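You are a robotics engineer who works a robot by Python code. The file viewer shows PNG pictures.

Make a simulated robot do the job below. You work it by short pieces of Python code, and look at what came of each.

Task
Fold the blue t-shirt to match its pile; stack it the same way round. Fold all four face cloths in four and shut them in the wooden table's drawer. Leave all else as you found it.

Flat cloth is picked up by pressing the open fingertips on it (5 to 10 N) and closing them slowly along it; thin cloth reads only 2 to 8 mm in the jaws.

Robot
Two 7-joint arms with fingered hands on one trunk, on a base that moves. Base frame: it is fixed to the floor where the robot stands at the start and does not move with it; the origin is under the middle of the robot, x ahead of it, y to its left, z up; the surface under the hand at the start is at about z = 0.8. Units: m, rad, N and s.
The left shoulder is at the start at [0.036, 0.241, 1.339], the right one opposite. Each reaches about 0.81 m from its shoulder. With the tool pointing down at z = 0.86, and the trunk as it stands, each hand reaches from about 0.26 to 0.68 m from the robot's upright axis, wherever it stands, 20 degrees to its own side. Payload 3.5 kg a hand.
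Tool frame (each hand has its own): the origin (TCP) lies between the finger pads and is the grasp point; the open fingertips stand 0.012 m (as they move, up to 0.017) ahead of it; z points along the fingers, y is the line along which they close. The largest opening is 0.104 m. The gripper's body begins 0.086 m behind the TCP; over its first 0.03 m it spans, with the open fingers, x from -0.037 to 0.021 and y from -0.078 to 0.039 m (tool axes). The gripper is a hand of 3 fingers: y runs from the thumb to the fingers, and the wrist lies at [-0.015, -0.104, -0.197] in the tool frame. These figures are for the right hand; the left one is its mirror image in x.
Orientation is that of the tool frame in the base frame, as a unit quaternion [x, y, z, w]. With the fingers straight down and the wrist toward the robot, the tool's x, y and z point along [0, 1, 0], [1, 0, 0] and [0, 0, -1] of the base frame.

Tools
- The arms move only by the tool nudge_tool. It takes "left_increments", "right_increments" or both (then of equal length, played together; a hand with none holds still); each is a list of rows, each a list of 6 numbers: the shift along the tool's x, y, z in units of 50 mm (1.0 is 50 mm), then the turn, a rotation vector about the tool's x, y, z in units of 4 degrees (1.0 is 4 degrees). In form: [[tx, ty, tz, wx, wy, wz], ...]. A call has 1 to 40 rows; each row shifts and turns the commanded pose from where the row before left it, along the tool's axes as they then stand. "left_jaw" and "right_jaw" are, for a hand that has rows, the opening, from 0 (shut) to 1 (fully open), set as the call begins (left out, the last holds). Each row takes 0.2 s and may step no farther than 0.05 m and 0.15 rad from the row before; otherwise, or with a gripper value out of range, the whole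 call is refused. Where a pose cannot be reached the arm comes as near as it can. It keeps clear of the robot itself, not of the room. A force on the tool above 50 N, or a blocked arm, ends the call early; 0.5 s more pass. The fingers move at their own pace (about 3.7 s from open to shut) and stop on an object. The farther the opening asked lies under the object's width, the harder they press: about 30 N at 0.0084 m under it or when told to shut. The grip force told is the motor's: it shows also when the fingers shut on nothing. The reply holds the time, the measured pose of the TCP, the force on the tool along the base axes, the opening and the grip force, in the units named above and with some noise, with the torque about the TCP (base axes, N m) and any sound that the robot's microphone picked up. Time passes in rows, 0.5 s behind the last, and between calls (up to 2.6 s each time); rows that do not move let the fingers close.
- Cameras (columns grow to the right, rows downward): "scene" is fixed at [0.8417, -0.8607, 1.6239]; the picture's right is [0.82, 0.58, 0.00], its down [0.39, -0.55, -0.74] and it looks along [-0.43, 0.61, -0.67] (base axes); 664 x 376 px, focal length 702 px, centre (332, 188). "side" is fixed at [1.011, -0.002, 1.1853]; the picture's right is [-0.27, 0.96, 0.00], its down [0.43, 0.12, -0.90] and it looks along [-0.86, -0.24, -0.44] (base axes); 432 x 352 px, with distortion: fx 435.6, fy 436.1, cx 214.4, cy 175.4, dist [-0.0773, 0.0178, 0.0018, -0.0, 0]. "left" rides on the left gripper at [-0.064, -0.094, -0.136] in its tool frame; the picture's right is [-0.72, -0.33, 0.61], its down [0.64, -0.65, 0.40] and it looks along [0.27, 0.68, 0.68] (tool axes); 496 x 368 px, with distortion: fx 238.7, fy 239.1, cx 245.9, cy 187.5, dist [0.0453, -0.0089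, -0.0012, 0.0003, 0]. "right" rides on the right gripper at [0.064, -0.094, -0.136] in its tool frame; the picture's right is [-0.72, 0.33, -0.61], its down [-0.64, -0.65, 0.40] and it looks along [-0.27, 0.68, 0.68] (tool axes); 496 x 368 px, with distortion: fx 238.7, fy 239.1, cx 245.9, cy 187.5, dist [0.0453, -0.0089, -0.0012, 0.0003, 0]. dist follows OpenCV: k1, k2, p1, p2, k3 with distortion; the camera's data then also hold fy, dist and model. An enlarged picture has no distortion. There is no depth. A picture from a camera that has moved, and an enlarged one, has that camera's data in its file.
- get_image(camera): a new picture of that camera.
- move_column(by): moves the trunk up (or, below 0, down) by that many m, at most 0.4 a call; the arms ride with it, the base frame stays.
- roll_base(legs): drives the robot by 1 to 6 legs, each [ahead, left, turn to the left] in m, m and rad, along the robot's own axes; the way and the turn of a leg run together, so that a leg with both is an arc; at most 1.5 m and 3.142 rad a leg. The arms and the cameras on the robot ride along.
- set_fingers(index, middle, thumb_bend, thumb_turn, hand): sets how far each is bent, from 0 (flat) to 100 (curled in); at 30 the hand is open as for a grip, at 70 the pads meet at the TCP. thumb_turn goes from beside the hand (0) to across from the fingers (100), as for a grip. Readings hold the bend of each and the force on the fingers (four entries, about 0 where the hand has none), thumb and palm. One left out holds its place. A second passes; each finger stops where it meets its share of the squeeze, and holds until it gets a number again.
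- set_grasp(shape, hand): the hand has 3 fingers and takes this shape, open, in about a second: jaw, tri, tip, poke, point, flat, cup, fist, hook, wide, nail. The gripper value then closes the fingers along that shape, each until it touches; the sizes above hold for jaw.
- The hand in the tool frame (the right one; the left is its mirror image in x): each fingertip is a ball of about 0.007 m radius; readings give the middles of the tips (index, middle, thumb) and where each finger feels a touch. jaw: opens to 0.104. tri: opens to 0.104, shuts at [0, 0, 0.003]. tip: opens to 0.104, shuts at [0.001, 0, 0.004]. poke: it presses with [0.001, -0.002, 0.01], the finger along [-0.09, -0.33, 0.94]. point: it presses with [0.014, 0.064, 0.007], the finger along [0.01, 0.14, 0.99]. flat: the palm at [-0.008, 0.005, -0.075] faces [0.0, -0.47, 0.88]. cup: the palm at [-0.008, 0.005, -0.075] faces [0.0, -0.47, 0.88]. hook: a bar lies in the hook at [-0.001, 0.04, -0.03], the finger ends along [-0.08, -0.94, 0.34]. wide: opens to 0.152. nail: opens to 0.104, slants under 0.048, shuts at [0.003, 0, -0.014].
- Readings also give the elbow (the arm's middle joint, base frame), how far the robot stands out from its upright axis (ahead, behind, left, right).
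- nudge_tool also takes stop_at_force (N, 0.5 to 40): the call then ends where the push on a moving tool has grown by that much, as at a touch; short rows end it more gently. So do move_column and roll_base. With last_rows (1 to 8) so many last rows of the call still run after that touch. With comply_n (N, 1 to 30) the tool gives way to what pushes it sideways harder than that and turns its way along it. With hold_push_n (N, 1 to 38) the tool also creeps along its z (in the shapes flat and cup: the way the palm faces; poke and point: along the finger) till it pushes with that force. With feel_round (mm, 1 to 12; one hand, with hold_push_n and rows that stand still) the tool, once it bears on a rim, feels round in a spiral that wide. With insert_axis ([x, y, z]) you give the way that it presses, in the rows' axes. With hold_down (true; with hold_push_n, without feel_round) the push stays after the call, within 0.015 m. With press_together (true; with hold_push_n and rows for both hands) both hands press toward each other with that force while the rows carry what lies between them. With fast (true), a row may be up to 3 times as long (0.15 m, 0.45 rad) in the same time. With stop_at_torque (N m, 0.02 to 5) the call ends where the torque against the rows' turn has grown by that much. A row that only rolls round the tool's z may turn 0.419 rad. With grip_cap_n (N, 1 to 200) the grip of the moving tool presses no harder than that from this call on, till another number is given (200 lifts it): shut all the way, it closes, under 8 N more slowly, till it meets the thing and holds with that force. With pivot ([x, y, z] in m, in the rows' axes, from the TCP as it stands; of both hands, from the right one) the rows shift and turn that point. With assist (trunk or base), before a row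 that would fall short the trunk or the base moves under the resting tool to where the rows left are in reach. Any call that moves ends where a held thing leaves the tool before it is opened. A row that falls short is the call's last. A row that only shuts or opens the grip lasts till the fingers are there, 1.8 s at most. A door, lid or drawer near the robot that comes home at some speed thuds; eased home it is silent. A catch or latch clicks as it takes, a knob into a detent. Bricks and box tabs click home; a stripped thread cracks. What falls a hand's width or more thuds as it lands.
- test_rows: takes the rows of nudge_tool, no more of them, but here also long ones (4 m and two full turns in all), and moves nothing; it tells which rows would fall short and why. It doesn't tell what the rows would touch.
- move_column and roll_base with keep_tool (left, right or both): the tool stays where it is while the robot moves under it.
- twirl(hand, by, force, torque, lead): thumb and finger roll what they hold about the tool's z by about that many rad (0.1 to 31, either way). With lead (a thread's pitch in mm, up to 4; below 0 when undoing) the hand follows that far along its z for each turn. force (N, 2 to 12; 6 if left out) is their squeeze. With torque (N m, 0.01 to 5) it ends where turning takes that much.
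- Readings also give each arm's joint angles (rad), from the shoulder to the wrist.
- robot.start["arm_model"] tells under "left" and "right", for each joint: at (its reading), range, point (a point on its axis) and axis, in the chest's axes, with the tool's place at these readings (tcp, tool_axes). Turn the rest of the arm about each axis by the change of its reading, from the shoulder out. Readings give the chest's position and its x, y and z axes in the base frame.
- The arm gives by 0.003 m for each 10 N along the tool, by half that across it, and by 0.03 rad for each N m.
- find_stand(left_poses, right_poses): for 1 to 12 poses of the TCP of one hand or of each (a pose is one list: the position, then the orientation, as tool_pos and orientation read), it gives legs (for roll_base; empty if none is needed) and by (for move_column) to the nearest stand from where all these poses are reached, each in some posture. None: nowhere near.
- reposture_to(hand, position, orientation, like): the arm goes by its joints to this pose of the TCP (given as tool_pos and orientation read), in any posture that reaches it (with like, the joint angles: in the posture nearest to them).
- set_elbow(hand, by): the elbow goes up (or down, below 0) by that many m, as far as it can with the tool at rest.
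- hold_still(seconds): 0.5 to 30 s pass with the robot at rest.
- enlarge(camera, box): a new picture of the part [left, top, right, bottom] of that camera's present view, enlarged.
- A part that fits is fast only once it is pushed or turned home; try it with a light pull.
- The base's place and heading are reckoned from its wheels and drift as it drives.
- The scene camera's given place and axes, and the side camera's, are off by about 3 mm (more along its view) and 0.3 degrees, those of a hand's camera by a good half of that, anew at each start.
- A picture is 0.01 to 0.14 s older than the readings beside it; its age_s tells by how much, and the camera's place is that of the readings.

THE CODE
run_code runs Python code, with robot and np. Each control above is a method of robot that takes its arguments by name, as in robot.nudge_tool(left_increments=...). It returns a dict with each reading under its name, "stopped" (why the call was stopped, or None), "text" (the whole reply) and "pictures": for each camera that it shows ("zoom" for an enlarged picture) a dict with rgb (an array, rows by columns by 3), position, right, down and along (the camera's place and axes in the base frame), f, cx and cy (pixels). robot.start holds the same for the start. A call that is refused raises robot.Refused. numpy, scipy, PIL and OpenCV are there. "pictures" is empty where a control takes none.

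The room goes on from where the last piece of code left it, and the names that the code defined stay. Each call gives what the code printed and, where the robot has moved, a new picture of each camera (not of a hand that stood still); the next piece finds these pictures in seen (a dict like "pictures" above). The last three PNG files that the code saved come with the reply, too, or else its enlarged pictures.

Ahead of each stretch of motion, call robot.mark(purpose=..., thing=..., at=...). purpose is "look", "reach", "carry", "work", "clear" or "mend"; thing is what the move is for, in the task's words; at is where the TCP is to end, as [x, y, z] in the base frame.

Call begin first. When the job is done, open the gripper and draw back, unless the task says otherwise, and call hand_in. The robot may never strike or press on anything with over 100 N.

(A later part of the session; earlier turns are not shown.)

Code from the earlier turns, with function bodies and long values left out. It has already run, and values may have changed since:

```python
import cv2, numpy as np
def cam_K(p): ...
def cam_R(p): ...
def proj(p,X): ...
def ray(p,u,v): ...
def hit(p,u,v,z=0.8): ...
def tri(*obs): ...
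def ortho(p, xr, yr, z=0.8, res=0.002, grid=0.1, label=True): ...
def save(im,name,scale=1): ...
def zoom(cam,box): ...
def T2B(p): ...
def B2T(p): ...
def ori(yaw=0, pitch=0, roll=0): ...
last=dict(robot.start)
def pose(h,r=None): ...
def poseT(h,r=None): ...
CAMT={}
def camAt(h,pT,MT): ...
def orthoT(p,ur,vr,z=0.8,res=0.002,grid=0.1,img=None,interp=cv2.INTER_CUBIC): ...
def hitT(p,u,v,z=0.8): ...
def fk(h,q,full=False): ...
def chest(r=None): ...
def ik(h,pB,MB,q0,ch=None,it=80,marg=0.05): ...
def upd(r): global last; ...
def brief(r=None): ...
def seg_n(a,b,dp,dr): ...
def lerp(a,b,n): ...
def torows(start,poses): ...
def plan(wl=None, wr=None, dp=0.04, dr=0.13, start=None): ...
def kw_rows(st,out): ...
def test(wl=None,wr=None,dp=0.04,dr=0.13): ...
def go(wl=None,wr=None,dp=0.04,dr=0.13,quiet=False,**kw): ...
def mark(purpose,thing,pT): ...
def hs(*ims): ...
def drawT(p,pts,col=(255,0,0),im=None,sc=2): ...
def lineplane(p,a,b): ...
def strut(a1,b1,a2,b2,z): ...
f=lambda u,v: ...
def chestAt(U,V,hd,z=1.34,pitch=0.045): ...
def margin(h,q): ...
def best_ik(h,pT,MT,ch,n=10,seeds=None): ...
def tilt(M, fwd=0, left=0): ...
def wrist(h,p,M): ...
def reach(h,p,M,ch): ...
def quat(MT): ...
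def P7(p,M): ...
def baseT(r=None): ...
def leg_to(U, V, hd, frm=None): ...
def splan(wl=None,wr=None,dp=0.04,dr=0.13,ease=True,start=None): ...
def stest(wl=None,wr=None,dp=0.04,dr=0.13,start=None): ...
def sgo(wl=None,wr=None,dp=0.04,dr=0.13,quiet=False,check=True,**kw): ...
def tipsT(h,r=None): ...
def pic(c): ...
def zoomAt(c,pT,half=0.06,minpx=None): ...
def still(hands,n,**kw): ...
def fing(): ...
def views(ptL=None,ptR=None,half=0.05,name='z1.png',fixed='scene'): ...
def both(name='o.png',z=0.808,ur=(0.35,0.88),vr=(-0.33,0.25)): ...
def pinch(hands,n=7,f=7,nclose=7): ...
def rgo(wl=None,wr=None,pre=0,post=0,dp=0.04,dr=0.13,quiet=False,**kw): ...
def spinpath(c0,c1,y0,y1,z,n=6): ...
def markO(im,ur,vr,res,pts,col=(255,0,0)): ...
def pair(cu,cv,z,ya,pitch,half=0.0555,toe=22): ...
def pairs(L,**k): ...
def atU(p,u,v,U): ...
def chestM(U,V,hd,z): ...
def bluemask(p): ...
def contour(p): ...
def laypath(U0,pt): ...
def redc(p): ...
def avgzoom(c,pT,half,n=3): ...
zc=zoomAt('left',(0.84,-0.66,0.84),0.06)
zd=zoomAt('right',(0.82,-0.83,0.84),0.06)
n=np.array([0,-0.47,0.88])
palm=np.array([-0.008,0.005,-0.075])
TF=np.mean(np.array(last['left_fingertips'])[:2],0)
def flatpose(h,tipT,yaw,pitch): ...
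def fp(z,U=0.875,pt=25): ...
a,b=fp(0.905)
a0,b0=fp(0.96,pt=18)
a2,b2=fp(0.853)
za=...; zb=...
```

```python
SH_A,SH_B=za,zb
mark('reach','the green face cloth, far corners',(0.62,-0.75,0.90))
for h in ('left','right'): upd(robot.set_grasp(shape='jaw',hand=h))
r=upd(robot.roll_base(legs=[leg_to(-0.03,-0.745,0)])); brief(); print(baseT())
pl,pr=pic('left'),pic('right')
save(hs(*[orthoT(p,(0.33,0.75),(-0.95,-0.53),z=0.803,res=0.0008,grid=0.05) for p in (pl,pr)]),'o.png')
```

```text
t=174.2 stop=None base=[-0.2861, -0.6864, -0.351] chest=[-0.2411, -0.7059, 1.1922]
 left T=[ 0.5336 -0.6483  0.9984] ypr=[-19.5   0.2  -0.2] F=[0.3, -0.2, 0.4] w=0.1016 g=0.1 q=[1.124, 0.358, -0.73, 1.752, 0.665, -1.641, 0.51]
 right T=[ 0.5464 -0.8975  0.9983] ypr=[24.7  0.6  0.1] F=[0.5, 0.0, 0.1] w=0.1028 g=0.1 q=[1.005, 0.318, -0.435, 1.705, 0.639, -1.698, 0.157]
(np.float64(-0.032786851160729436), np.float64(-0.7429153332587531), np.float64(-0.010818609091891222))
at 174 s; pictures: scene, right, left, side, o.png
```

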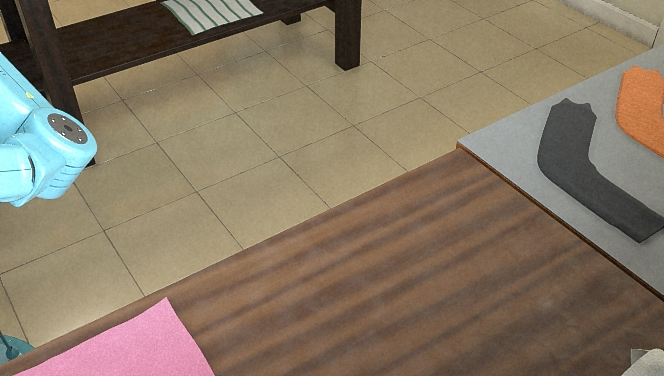

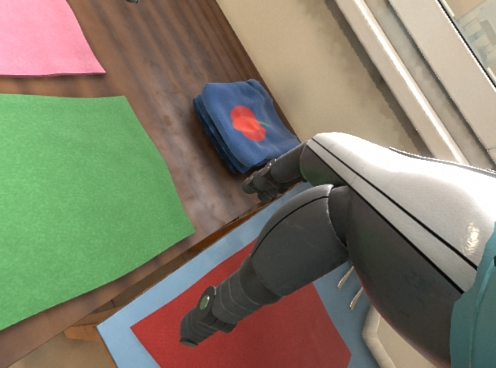

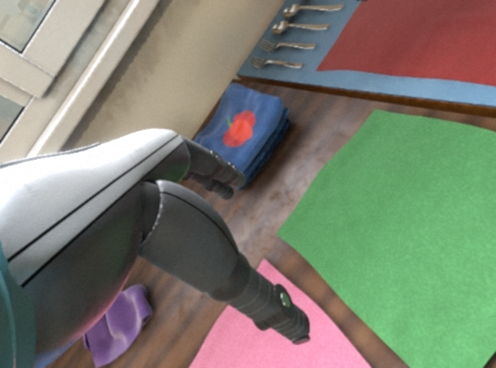

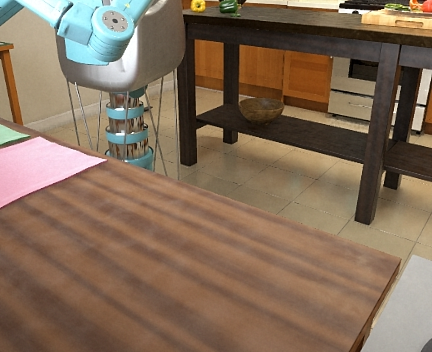

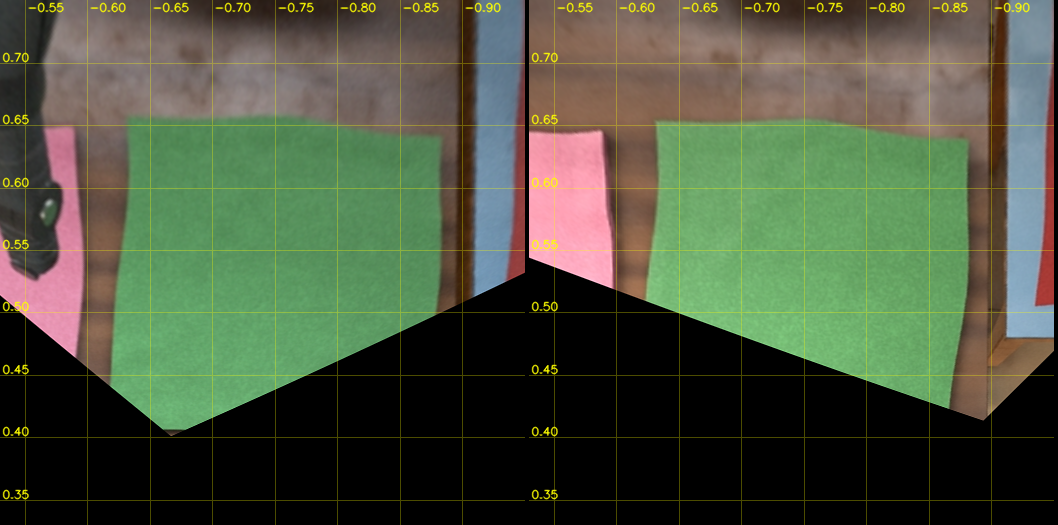

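```python
def unit(v): v=np.array(v,float); return v/np.linalg.norm(v)
def fold1_plan(FL,FR,NL,NR,inset=0.022,back=0.0195,drag=0.012,tail=0.026):
    FL,FR,NL,NR=map(np.array,(FL,FR,NL,NR))
    v=unit((FL-FR)+(NL-NR)); u=np.array([v[1],-v[0]]); ya=np.degrees(np.arctan2(u[1],u[0]))
    vf=unit(FL-FR); vn=unit(NL-NR)
    g={'left':FL-inset*vf-back*u,'right':FR+inset*vf-back*u}
    e={'left':NL-inset*vn+(drag+tail)*u,'right':NR+inset*vn+(drag+tail)*u}
    return g,e,ya
def arc(g,e,ya,toe=0,zend=0.826,pend=42,hk=0.85,p0=3):
    W={}
    for h,s in (('left',-1),('right',1)):
        d=e[h]-g[h]; Rr=np.linalg.norm(d)/2; W[h]=[]
        for a,pt in [(20,p0),(50,6),(90,14),(125,26),(155,37),(180,pend)]:
            t=(1-np.cos(np.radians(a)))/2; z=0.815+(zend-0.815)*t+hk*Rr*np.sin(np.radians(a))
            p=g[h]+d*t; W[h].append(((p[0],p[1],z+0.003),ori(ya+s*toe,pt)))
    return W
g,e,ya=fold1_plan((0.655,-0.632),(0.640,-0.882),(0.403,-0.615),(0.388,-0.866)); print(g,e,ya)
W=arc(g,e,ya,toe=8)
app={h:[((g[h][0]-0.01,g[h][1],0.88),ori(ya+s*8,3)),((g[h][0],g[h][1],0.845),ori(ya+s*8,3))] for h,s in (('left',-1),('right',1))}
dn={h:[((g[h][0],g[h][1],0.811),None)] for h in g}
ok=stest(app['left']+dn['left']+W['left']+[((0.40,e['left'][1],0.85),None)],app['right']+dn['right']+W['right']+[((0.40,e['right'][1],0.85),None)])
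if ok:
    sgo(app['left'],app['right'],dp=0.03,left_jaw=0.26,right_jaw=0.26); fing()
    pl,pr=pic('left'),pic('right')
    ur,vr=(0.52,0.7),(-0.92,-0.58); tp=list(tipsT('left'))+list(tipsT('right'))
    save(hs(*[markO(orthoT(p,ur,vr,z=0.803,res=0.0005,grid=0.05),ur,vr,0.0005,tp) for p in (pl,pr)]),'o.png')
```

```text
{'left': array([ 0.63421724, -0.65279493]), 'right': array([ 0.6218525 , -0.85887392])} {'left': array([ 0.43961966, -0.6392322 ]), 'right': array([ 0.42724446, -0.84631056])} -3.4267931572904873
15 rows: ['every row is in reach']
t=176.1 stop=None base=[-0.2866, -0.6863, -0.351] chest=[-0.2412, -0.706, 1.192]
 left T=[ 0.6335 -0.6532  0.8448] ypr=[-11.7  -2.9   0.2] F=[-0.3, -0.8, 0.6] w=0.0260 g=0.0 q=[1.045, 0.176, -0.817, 1.107, 0.422, -1.073, 0.454]
 right T=[ 0.6217 -0.8585  0.8445] ypr=[ 4.5 -3.  -0.1] F=[0.5, 0.0, 0.6] w=0.0281 g=0.0 q=[0.927, 0.145, -0.639, 1.225, 0.227, -1.19, 0.49]
   left bend [61.0, 60.0, 60.0, 100.0] ff [0.0, 0.1, 0.0, 0.1, 0.1, 0.0] tips [[0.6502, -0.6629, 0.8412], [0.6552, -0.6461, 0.8417], [0.614, -0.6493, 0.8411]]
   right bend [60.0, 60.0, 59.0, 100.0] ff [0.1, 0.0, 0.0, 0.0, 0.0, 0.0] tips [[0.643, -0.8507, 0.8419], [0.6436, -0.8675, 0.8415], [0.5999, -0.8601, 0.8407]]
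at 176 s; pictures: scene, right, left, side, o.png
```

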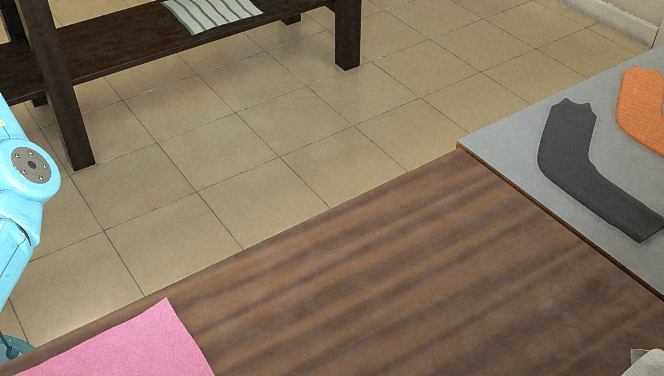

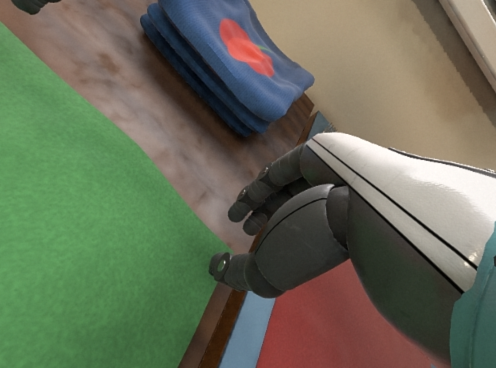

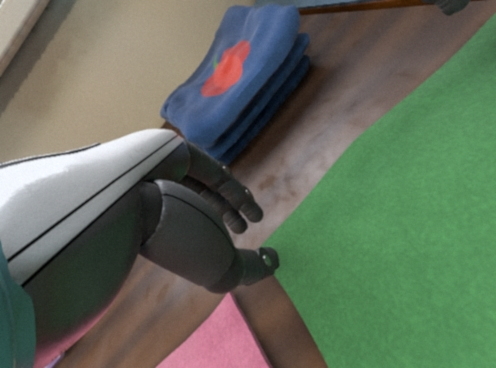

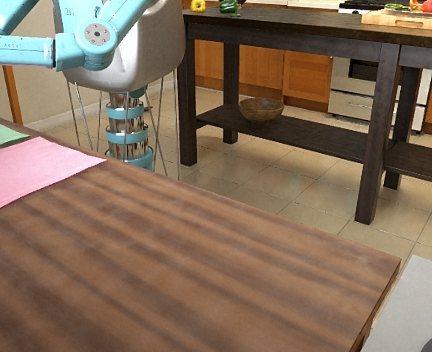

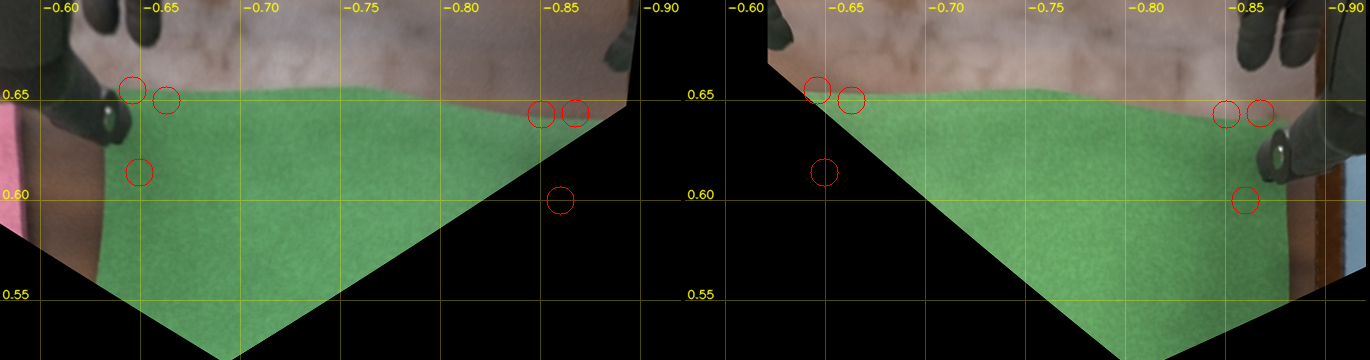

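```python
g['left']=g['left']+[0.003,-0.001]
sgo([((*g['left'],0.817),ori(-6,3))],[((*g['right'],0.817),ori(ya+6,3))],dp=0.015)
mark('work','pinch the green face cloth',(*g['left'],0.812))
pinch(('left','right'),n=6); views(fixed=None,half=0.04)
```

```text
t=177.1 stop=None base=[-0.2866, -0.6863, -0.351] chest=[-0.2412, -0.7059, 1.192]
 left T=[ 0.6374 -0.653   0.8174] ypr=[-5.6 -3.2 -0.3] F=[-0.2, -0.2, 0.5] w=0.0260 g=0.0 q=[1.019, 0.129, -0.817, 1.019, 0.314, -1.023, 0.574]
 right T=[ 0.6211 -0.8597  0.8173] ypr=[ 2.7 -2.9 -0.1] F=[0.6, -0.2, 0.5] w=0.0274 g=0.1 q=[0.899, 0.127, -0.644, 1.164, 0.18, -1.127, 0.529]
press z {'left': np.float64(0.8128), 'right': np.float64(0.8147)}
t=181.7 stop=None base=[-0.2866, -0.6863, -0.351] chest=[-0.2424, -0.7058, 1.1921]
 left T=[ 0.6386 -0.6551  0.8123] ypr=[-5.7 -3.6 -0.3] F=[0.0, -0.9, 7.8] w=0.0036 g=29.5 q=[1.019, 0.117, -0.817, 0.988, 0.307, -0.993, 0.572]
 right T=[ 0.6226 -0.8592  0.8133] ypr=[ 2.7 -3.4  0. ] F=[0.3, -1.1, 7.9] w=0.0038 g=29.8 q=[0.895, 0.122, -0.644, 1.145, 0.173, -1.101, 0.531]
   left bend [70.0, 70.0, 68.0, 100.0] ff [0.1, 0.0, 0.0, 0.0, 0.0, 0.0] tips [[0.6459, -0.6625, 0.809], [0.6466, -0.6451, 0.8103], [0.6329, -0.6545, 0.8109]]
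   right bend [67.0, 71.0, 70.0, 100.0] ff [0.1, 0.0, 0.0, 0.1, 0.0, 0.0] tips [[0.6342, -0.8519, 0.8102], [0.6286, -0.8697, 0.8119], [0.6201, -0.8562, 0.812]]
at 182 s; pictures: scene, right, left, side, z1.png
```

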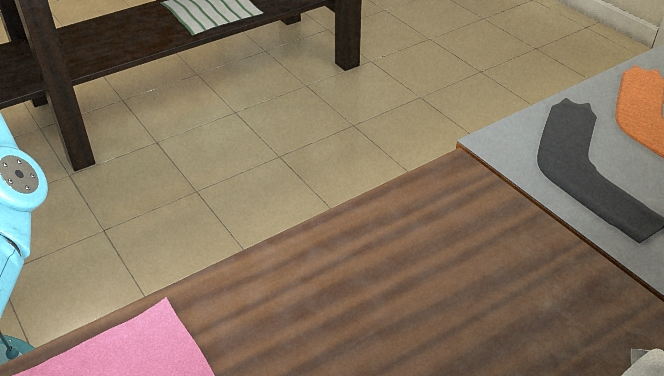

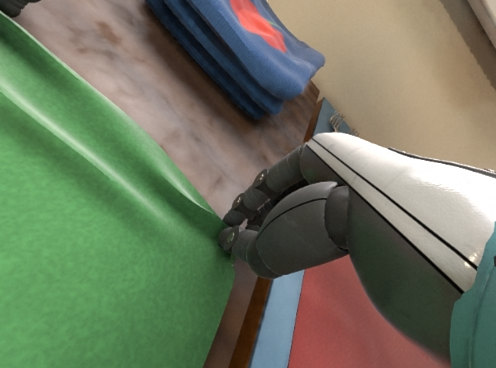

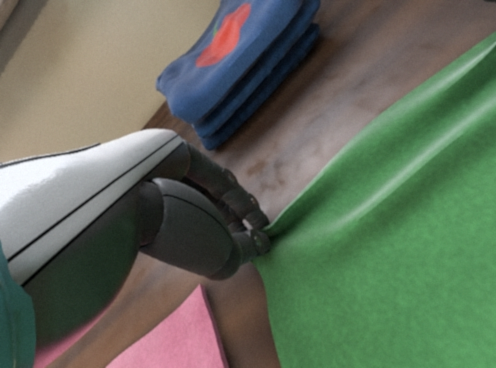

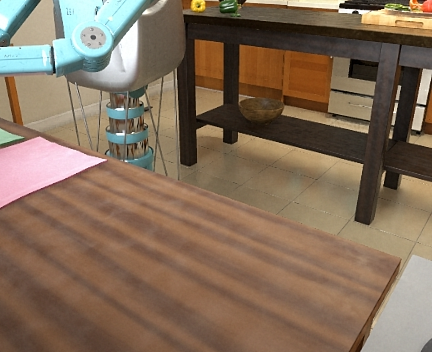

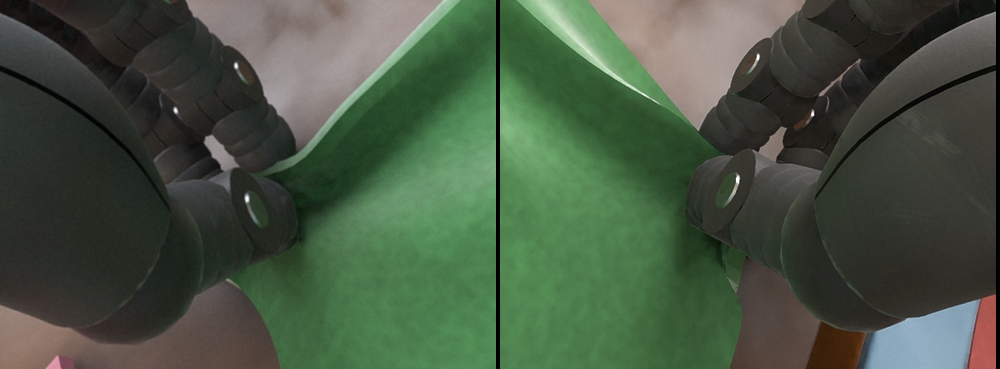

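```python
g={h:poseT(h)[0][:2] for h in ('left','right')}
e={'left':np.array([0.4445,-0.6405]),'right':np.array([0.4335,-0.8455])}
W=arc(g,e,ya,toe=4)
mark('work','fold the green face cloth in half',(*e['left'],0.826))
rgo(W['left'],W['right'],dp=0.02,dr=0.09); fing()
views(fixed=None,half=0.07)
zs=zoomAt('side',(0.45,-0.64,0.82),0.08); save(zs['rgb'],'z2.png',1.5)
```

```text
t=185.3 stop=None base=[-0.2866, -0.6863, -0.351] chest=[-0.2414, -0.7059, 1.1925]
 left T=[ 0.4436 -0.6394  0.8259] ypr=[ -7.5 -41.5   0.2] F=[-2.7, -0.6, -0.1] w=0.0015 g=29.8 q=[0.206, 0.527, -0.899, 2.002, -0.897, -0.871, 1.342]
 right T=[ 0.4326 -0.8457  0.8255] ypr=[  0.7 -41.2   0.1] F=[2.9, -0.8, 0.8] w=0.0006 g=30.1 q=[0.166, 0.428, -0.909, 1.997, -0.981, -1.005, 1.323]
   left bend [69.0, 70.0, 69.0, 100.0] ff [0.0, 0.0, 0.0, 0.0, 0.0, 0.0] tips [[0.451, -0.647, 0.8281], [0.4513, -0.6317, 0.8269], [0.44, -0.6388, 0.8213]]
   right bend [65.0, 71.0, 72.0, 100.0] ff [0.1, 0.0, 0.0, 0.1, 0.0, 0.0] tips [[0.4443, -0.8407, 0.8291], [0.4376, -0.8568, 0.8263], [0.4314, -0.8427, 0.8235]]
at 185 s; pictures: scene, right, left, side, z1.png, z2.png
```

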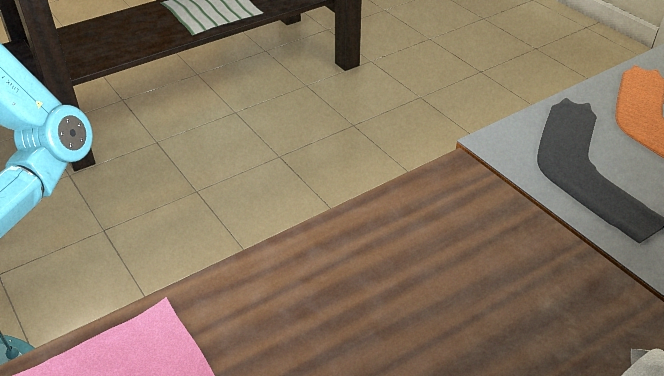

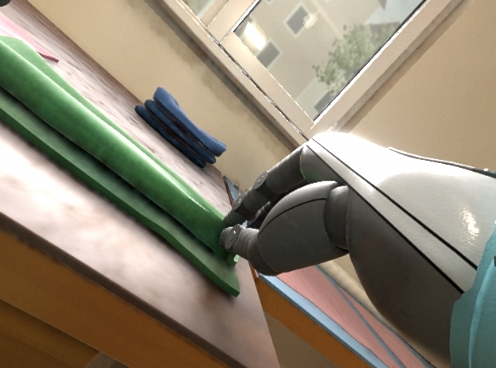

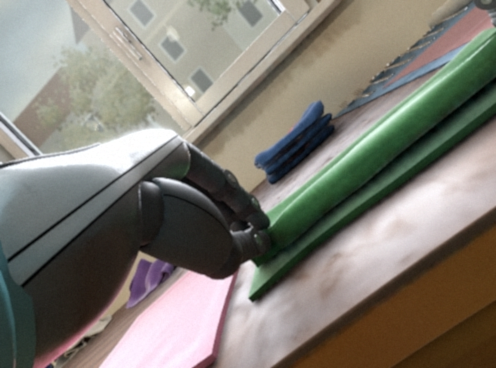

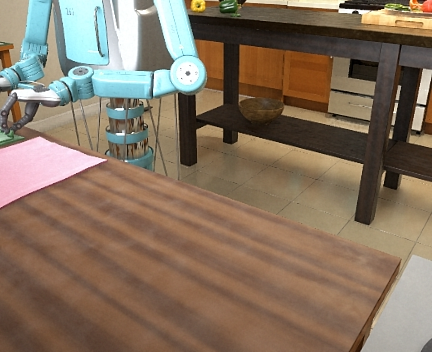

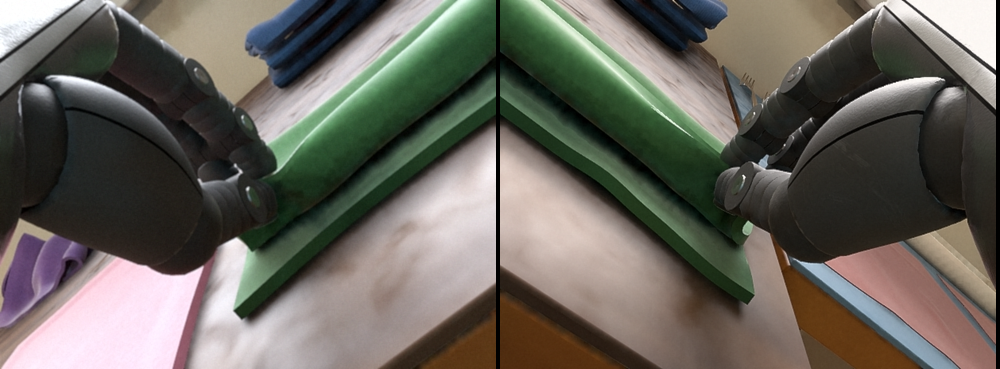

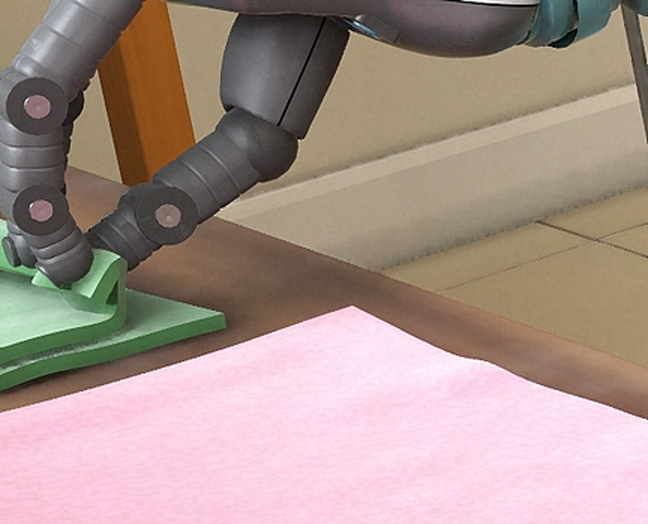

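```python
pl,pr=pic('left'),pic('right')
print('lower near corners',hitT(pl,249,296,0.804).round(4),hitT(pr,239,292,0.804).round(4))
def release_path(h,dirv,yaw,sg=1,z0=0.0):
    p=poseT(h)[0]; d=np.array([dirv[0],dirv[1],0.]); q=lambda s,z:(p[0]+d[0]*s,p[1]+d[1]*s,z+z0)
    return [(q(0.006,0.8285),ori(yaw,sg*30)),(q(0.02,0.826),ori(yaw,sg*14)),(q(0.045,0.8235),ori(yaw,sg*4)),(q(0.06,0.845),ori(yaw,sg*2))]
u=np.array([np.cos(np.radians(ya)),np.sin(np.radians(ya))])
WL=release_path('left',-u,ya-4); WR=release_path('right',-u,ya+4)
WL+=[((0.40,-0.62,0.93),ori(-22))]; WR+=[((0.40,-0.87,0.93),ori(22))]
mark('clear','the green face cloth',(0.40,-0.62,0.93))
rgo(WL,WR,pre=2,dp=0.014,dr=0.1,left_jaw=0.16,right_jaw=0.16)
pl,pr=pic('left'),pic('right')
save(hs(*[orthoT(p,(0.35,0.62),(-0.92,-0.58),z=0.806,res=0.0005,grid=0.05) for p in (pl,pr)]),'o.png')
zs=zoomAt('side',(0.45,-0.64,0.82),0.08); save(zs['rgb'],'z2.png',1.5)
```

```text
lower near corners [ 0.4193 -0.6145  0.804 ] [ 0.4095 -0.8641  0.804 ]
t=190.4 stop=None base=[-0.2866, -0.6863, -0.351] chest=[-0.2414, -0.7059, 1.1927]
 left T=[ 0.4003 -0.62    0.9294] ypr=[-22.   -0.    0.1] F=[0.0, -0.1, -0.1] w=0.0162 g=0.0 q=[0.7, 0.567, -0.679, 2.313, 0.557, -1.686, 0.621]
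 right T=[ 0.4001 -0.8702  0.9307] ypr=[21.9 -0.6 -0.2] F=[0.8, 0.0, -0.3] w=0.0181 g=0.1 q=[0.59, 0.424, -0.538, 2.318, 0.457, -1.775, 0.466]
at 190 s; pictures: scene, right, left, side, o.png, z2.png
```

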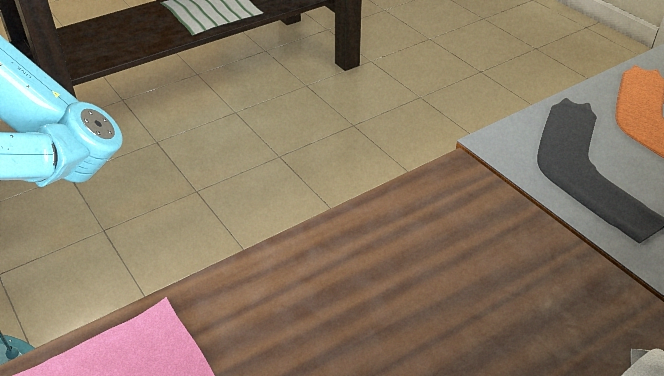

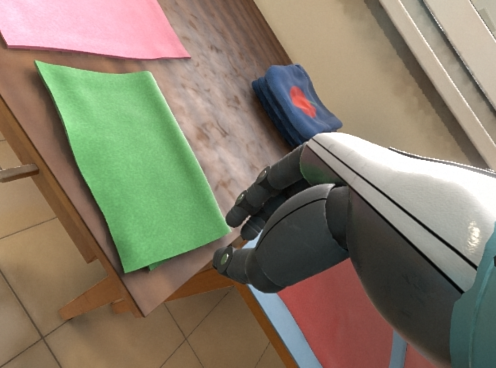

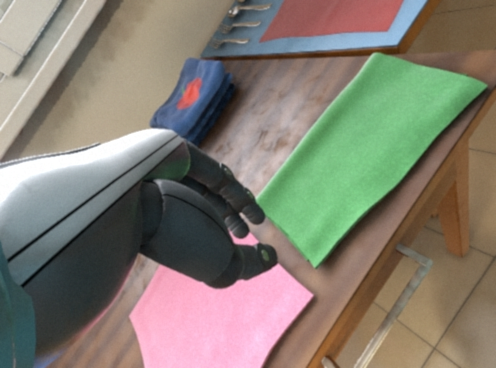

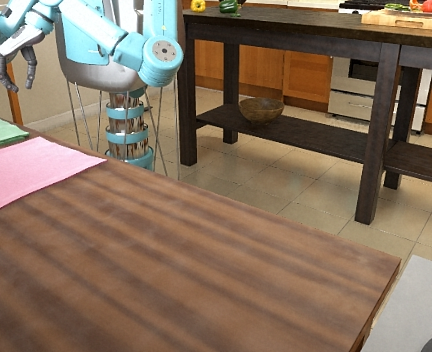

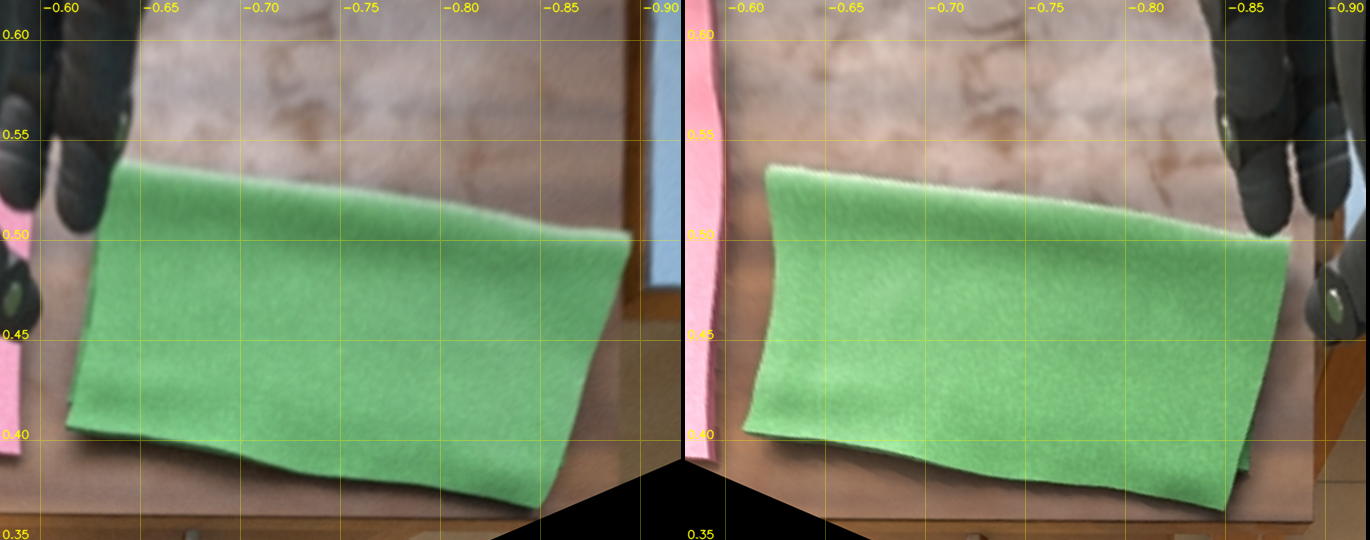

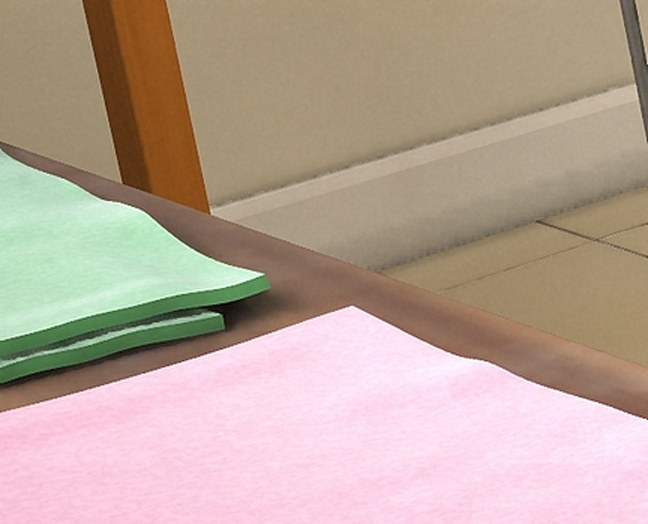

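```python
mark('mend','even up the edges of the green face cloth',(0.405,-0.65,0.814))
WL=[((0.372,-0.645,0.86),ori(-8,5)),((0.374,-0.648,0.8145),ori(-7,5))]
WR=[((0.345,-0.83,0.86),ori(-2,5)),((0.345,-0.825,0.8145),ori(-7,5))]
rgo(WL,WR,dp=0.03,left_jaw=0.0,right_jaw=0.0); fing()
rgo([((0.405,-0.651,0.8145),None)],[((0.381,-0.829,0.8145),None)],dp=0.008)
rgo([((0.39,-0.649,0.825),None),((0.40,-0.62,0.93),ori(-22))],[((0.366,-0.828,0.825),None),((0.40,-0.87,0.93),ori(22))],dp=0.03)
pl,pr=pic('left'),pic('right')
save(hs(*[orthoT(p,(0.35,0.62),(-0.92,-0.58),z=0.806,res=0.0005,grid=0.05) for p in (pl,pr)]),'o.png')
zs=zoomAt('side',(0.45,-0.64,0.82),0.08); save(zs['rgb'],'z2.png',1.5)
```

```text
t=192.1 stop=None base=[-0.2866, -0.6863, -0.351] chest=[-0.2411, -0.706, 1.192]
 left T=[ 0.3741 -0.648   0.8146] ypr=[-7.1 -4.9 -0.1] F=[-0.2, 0.2, 0.6] w=0.0000 g=3.3 q=[0.424, 0.51, -0.937, 2.22, -0.04, -1.492, 0.932]
 right T=[ 0.3441 -0.8247  0.8141] ypr=[-6.9 -4.7 -0.3] F=[1.0, 0.1, 0.1] w=0.0000 g=3.3 q=[0.284, 0.291, -0.939, 2.22, -0.354, -1.709, 0.995]
   left bend [70.0, 71.0, 71.0, 100.0] ff [0.1, 0.1, 0.0, 0.0, 0.1, 0.0] tips [[0.3776, -0.6544, 0.8113], [0.3774, -0.6376, 0.8109], [0.3687, -0.6466, 0.8125]]
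   right bend [70.0, 71.0, 70.0, 100.0] ff [0.0, 0.1, 0.0, 0.0, 0.0, 0.0] tips [[0.3495, -0.8195, 0.8103], [0.345, -0.8362, 0.8103], [0.3379, -0.8234, 0.81]]
t=193.9 stop=None base=[-0.2866, -0.6863, -0.351] chest=[-0.2411, -0.706, 1.192]
 left T=[ 0.4054 -0.6505  0.8143] ypr=[-7.1 -4.9 -0.1] F=[-0.1, -0.3, 0.3] w=0.0000 g=29.5 q=[0.485, 0.473, -0.906, 2.121, 0.014, -1.454, 0.895]
 right T=[ 0.3811 -0.8288  0.8146] ypr=[-6.8 -4.6 -0.1] F=[0.3, 0.5, -0.3] w=0.0000 g=29.9 q=[0.349, 0.274, -0.869, 2.131, -0.278, -1.66, 0.958]
t=196.2 stop=None base=[-0.2866, -0.6863, -0.351] chest=[-0.2414, -0.7059, 1.1927]
 left T=[ 0.3996 -0.6205  0.9299] ypr=[-22.1  -0.   -0.3] F=[0.3, -0.3, -0.4] w=0.0000 g=3.4 q=[0.719, 0.586, -0.7, 2.313, 0.574, -1.672, 0.646]
 right T=[ 0.3991 -0.8708  0.9307] ypr=[21.9 -0.1 -0.1] F=[0.6, 0.1, -0.4] w=0.0000 g=3.3 q=[0.609, 0.449, -0.56, 2.318, 0.478, -1.77, 0.496]
at 196 s; pictures: scene, right, left, side, o.png, z2.png
```

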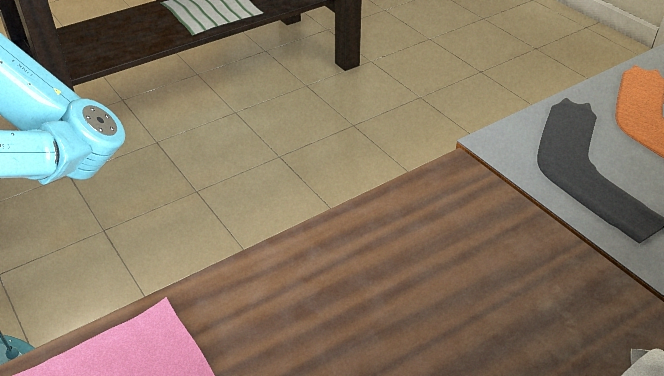

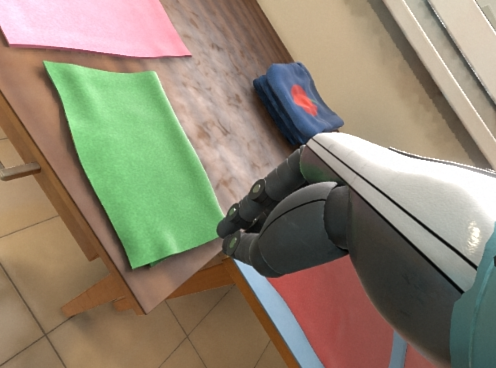

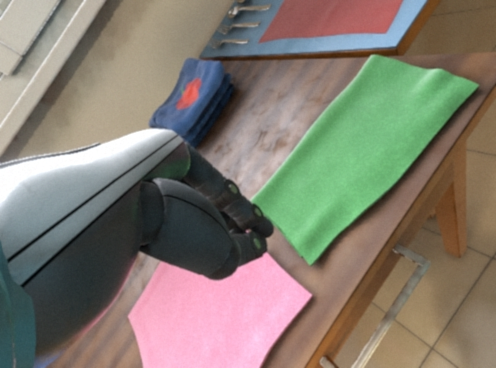

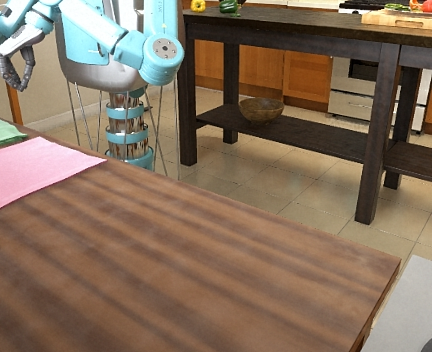

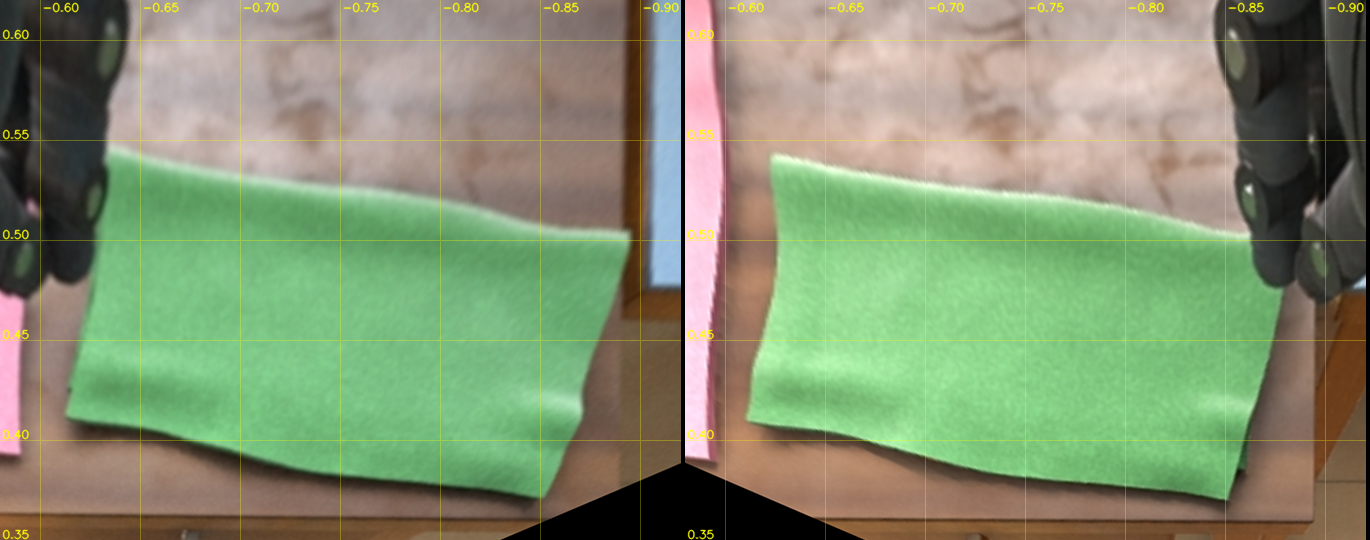

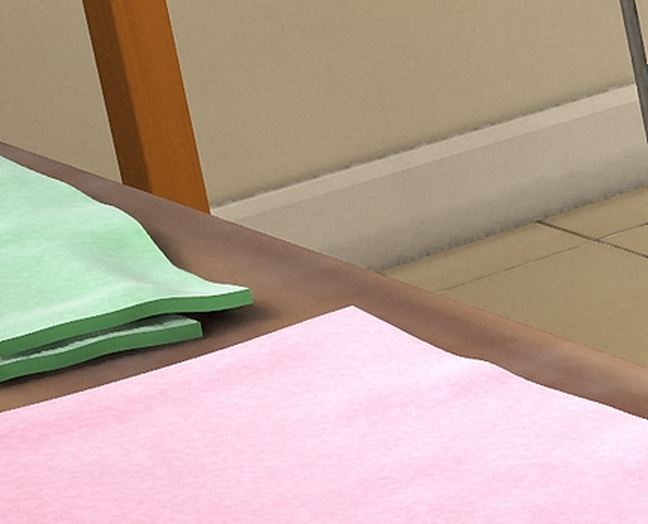

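```python
G2=np.array([0.462,-0.635]); y2=82.5
mark('reach','the left end of the green face cloth',(*G2,0.815))
WL=[((0.43,-0.50,0.95),ori(-15)),((0.45,-0.42,0.97),ori(-10)),((0.45,-0.41,0.97),ori(-10))]
WR=[((0.44,-0.72,0.90),ori(60,-3)),((*G2,0.85),ori(y2,-5)),((*G2,0.82),ori(y2,-5))]
def arc1(g,e,y0,y1,sg,zend=0.832,pend=42,hk=0.85,p0=-5):
    d=np.array(e)-np.array(g); Rr=np.linalg.norm(d)/2; W=[]
    for a,pt in [(20,p0),(50,4),(90,14),(125,26),(155,37),(180,pend)]:
        t=(1-np.cos(np.radians(a)))/2; z=0.817+(zend-0.817)*t+hk*Rr*np.sin(np.radians(a)); p=np.array(g)+d*t
        W.append(((p[0],p[1],z+0.003),ori(y0+(y1-y0)*t,sg*pt)))
    return W
F=arc1(G2,(0.435,-0.815),y2,77,1)
if stest([WL[0],WL[1]]+[WL[2]]*7,WR+F):
    rgo(WL,WR,dp=0.03,right_jaw=0.27)
    mark('work','pinch the green face cloth',(*G2,0.814))
    pinch(('right',),n=7)
    save(hs(zoomAt('right',poseT('right')[0],0.06)['rgb'],zoomAt('side',poseT('right')[0],0.05)['rgb']),'z1.png',1.4)
```

```text
17 rows: ['every row is in reach']
t=199.2 stop=None base=[-0.2866, -0.6863, -0.351] chest=[-0.2411, -0.706, 1.192]
 left T=[ 0.4494 -0.4092  0.9708] ypr=[-9.6  0.   0. ] F=[-0.2, 0.1, 0.5] w=0.0000 g=2.7 q=[0.564, 1.04, -0.223, 2.1, 0.977, -1.428, 0.419]
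 right T=[ 0.4627 -0.6356  0.8191] ypr=[82.6  5.1  0.1] F=[0.3, -0.1, 0.4] w=0.0288 g=0.0 q=[1.117, -0.063, -1.15, 1.052, 1.108, -1.124, -0.531]
press z {'right': np.float64(0.8141)}
t=204.3 stop=None base=[-0.2866, -0.6863, -0.351] chest=[-0.2418, -0.7061, 1.192]
 left T=[ 0.4493 -0.4104  0.9714] ypr=[-9.6 -0.1  0.1] F=[-0.3, -0.2, 0.9] w=0.0000 g=2.6 q=[0.569, 1.037, -0.227, 2.1, 0.976, -1.431, 0.419]
 right T=[ 0.4628 -0.6355  0.8136] ypr=[82.6  5.1 -0.2] F=[-1.0, -1.3, 6.2] w=0.0000 g=30.1 q=[1.108, -0.07, -1.15, 1.033, 1.103, -1.114, -0.543]
   left bend [70.0, 71.0, 71.0, 100.0] ff [0.0, 0.0, 0.0, 0.0, 0.1, 0.0] tips [[0.4529, -0.4169, 0.9674], [0.4544, -0.3999, 0.9675], [0.445, -0.408, 0.9697]]
   right bend [71.0, 72.0, 62.0, 100.0] ff [0.0, 0.0, 0.0, 0.1, 0.0, 0.0] tips [[0.4568, -0.6354, 0.811], [0.4727, -0.6375, 0.8096], [0.461, -0.6511, 0.8133]]
at 204 s; pictures: scene, right, left, side, z1.png
```

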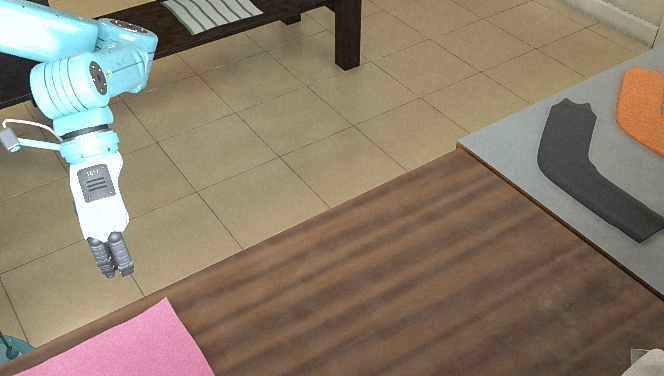

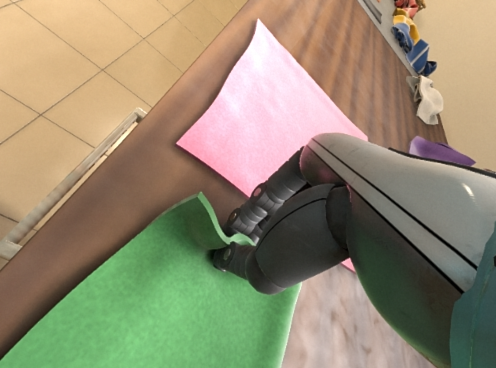

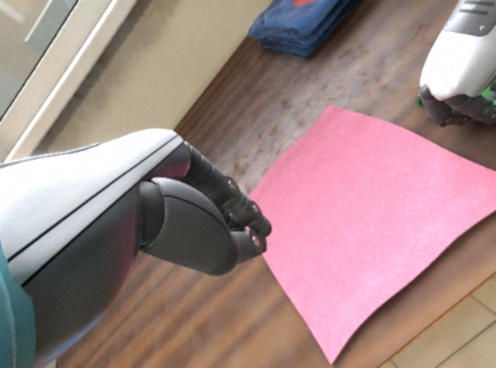

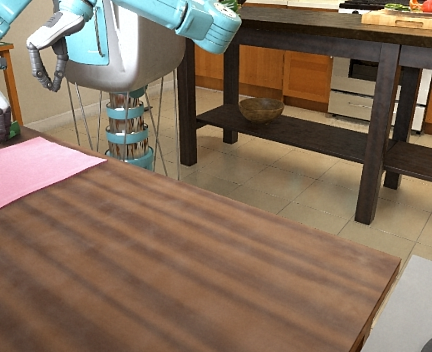

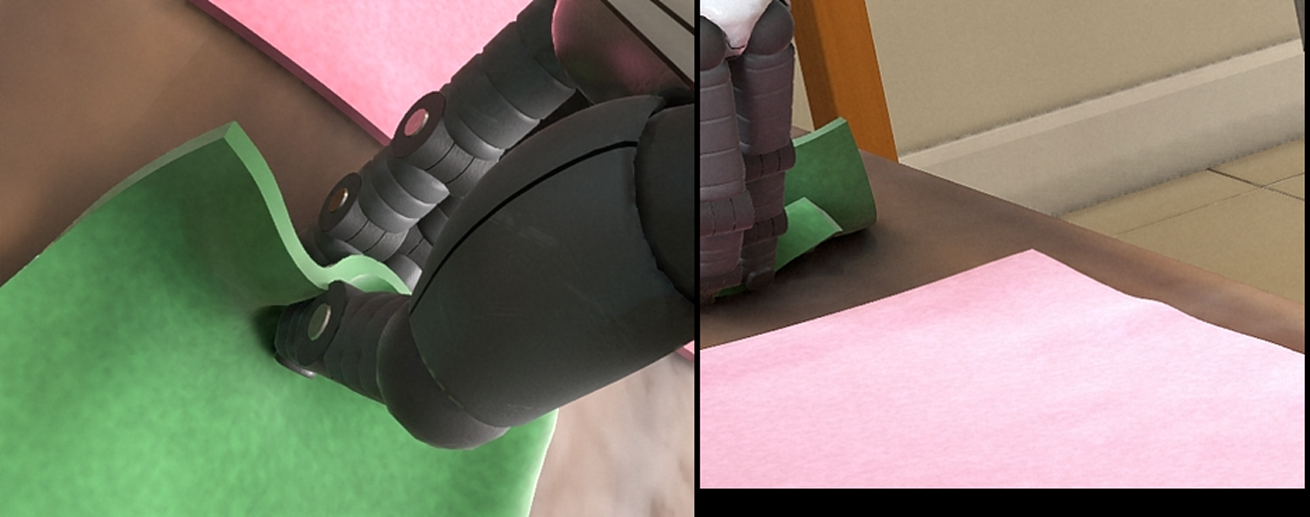

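```python
F=arc1(poseT('right')[0][:2],(0.4355,-0.819),y2,77,1)
mark('work','fold the green face cloth in four',(0.4355,-0.819,0.832))
rgo([((0.44,-0.44,0.97),ori(-18)),((0.43,-0.48,0.965),ori(-28)),((0.42,-0.52,0.96),ori(-38))],F[:3],dp=0.02,dr=0.1)
save(hs(zoomAt('right',poseT('right')[0]-[0,0,0.03],0.1)['rgb'],zoomAt('left',poseT('right')[0]-[0,0,0.04],0.1)['rgb']),'z1.png',1.4)
```

```text
t=206.5 stop=None base=[-0.2866, -0.6863, -0.351] chest=[-0.241, -0.7059, 1.1917]
 left T=[ 0.4199 -0.5194  0.9593] ypr=[-38.1  -0.1   0.2] F=[0.4, 0.1, 0.6] w=0.0000 g=3.2 q=[0.674, 0.897, -0.403, 2.187, 1.093, -1.431, 0.148]
 right T=[ 0.4484 -0.7278  0.9034] ypr=[ 79.5 -13.9   0. ] F=[1.3, 0.2, -1.0] w=0.0000 g=30.1 q=[0.977, 0.412, -0.951, 1.672, 1.304, -1.044, -0.49]
at 207 s; pictures: scene, right, left, side, z1.png
```

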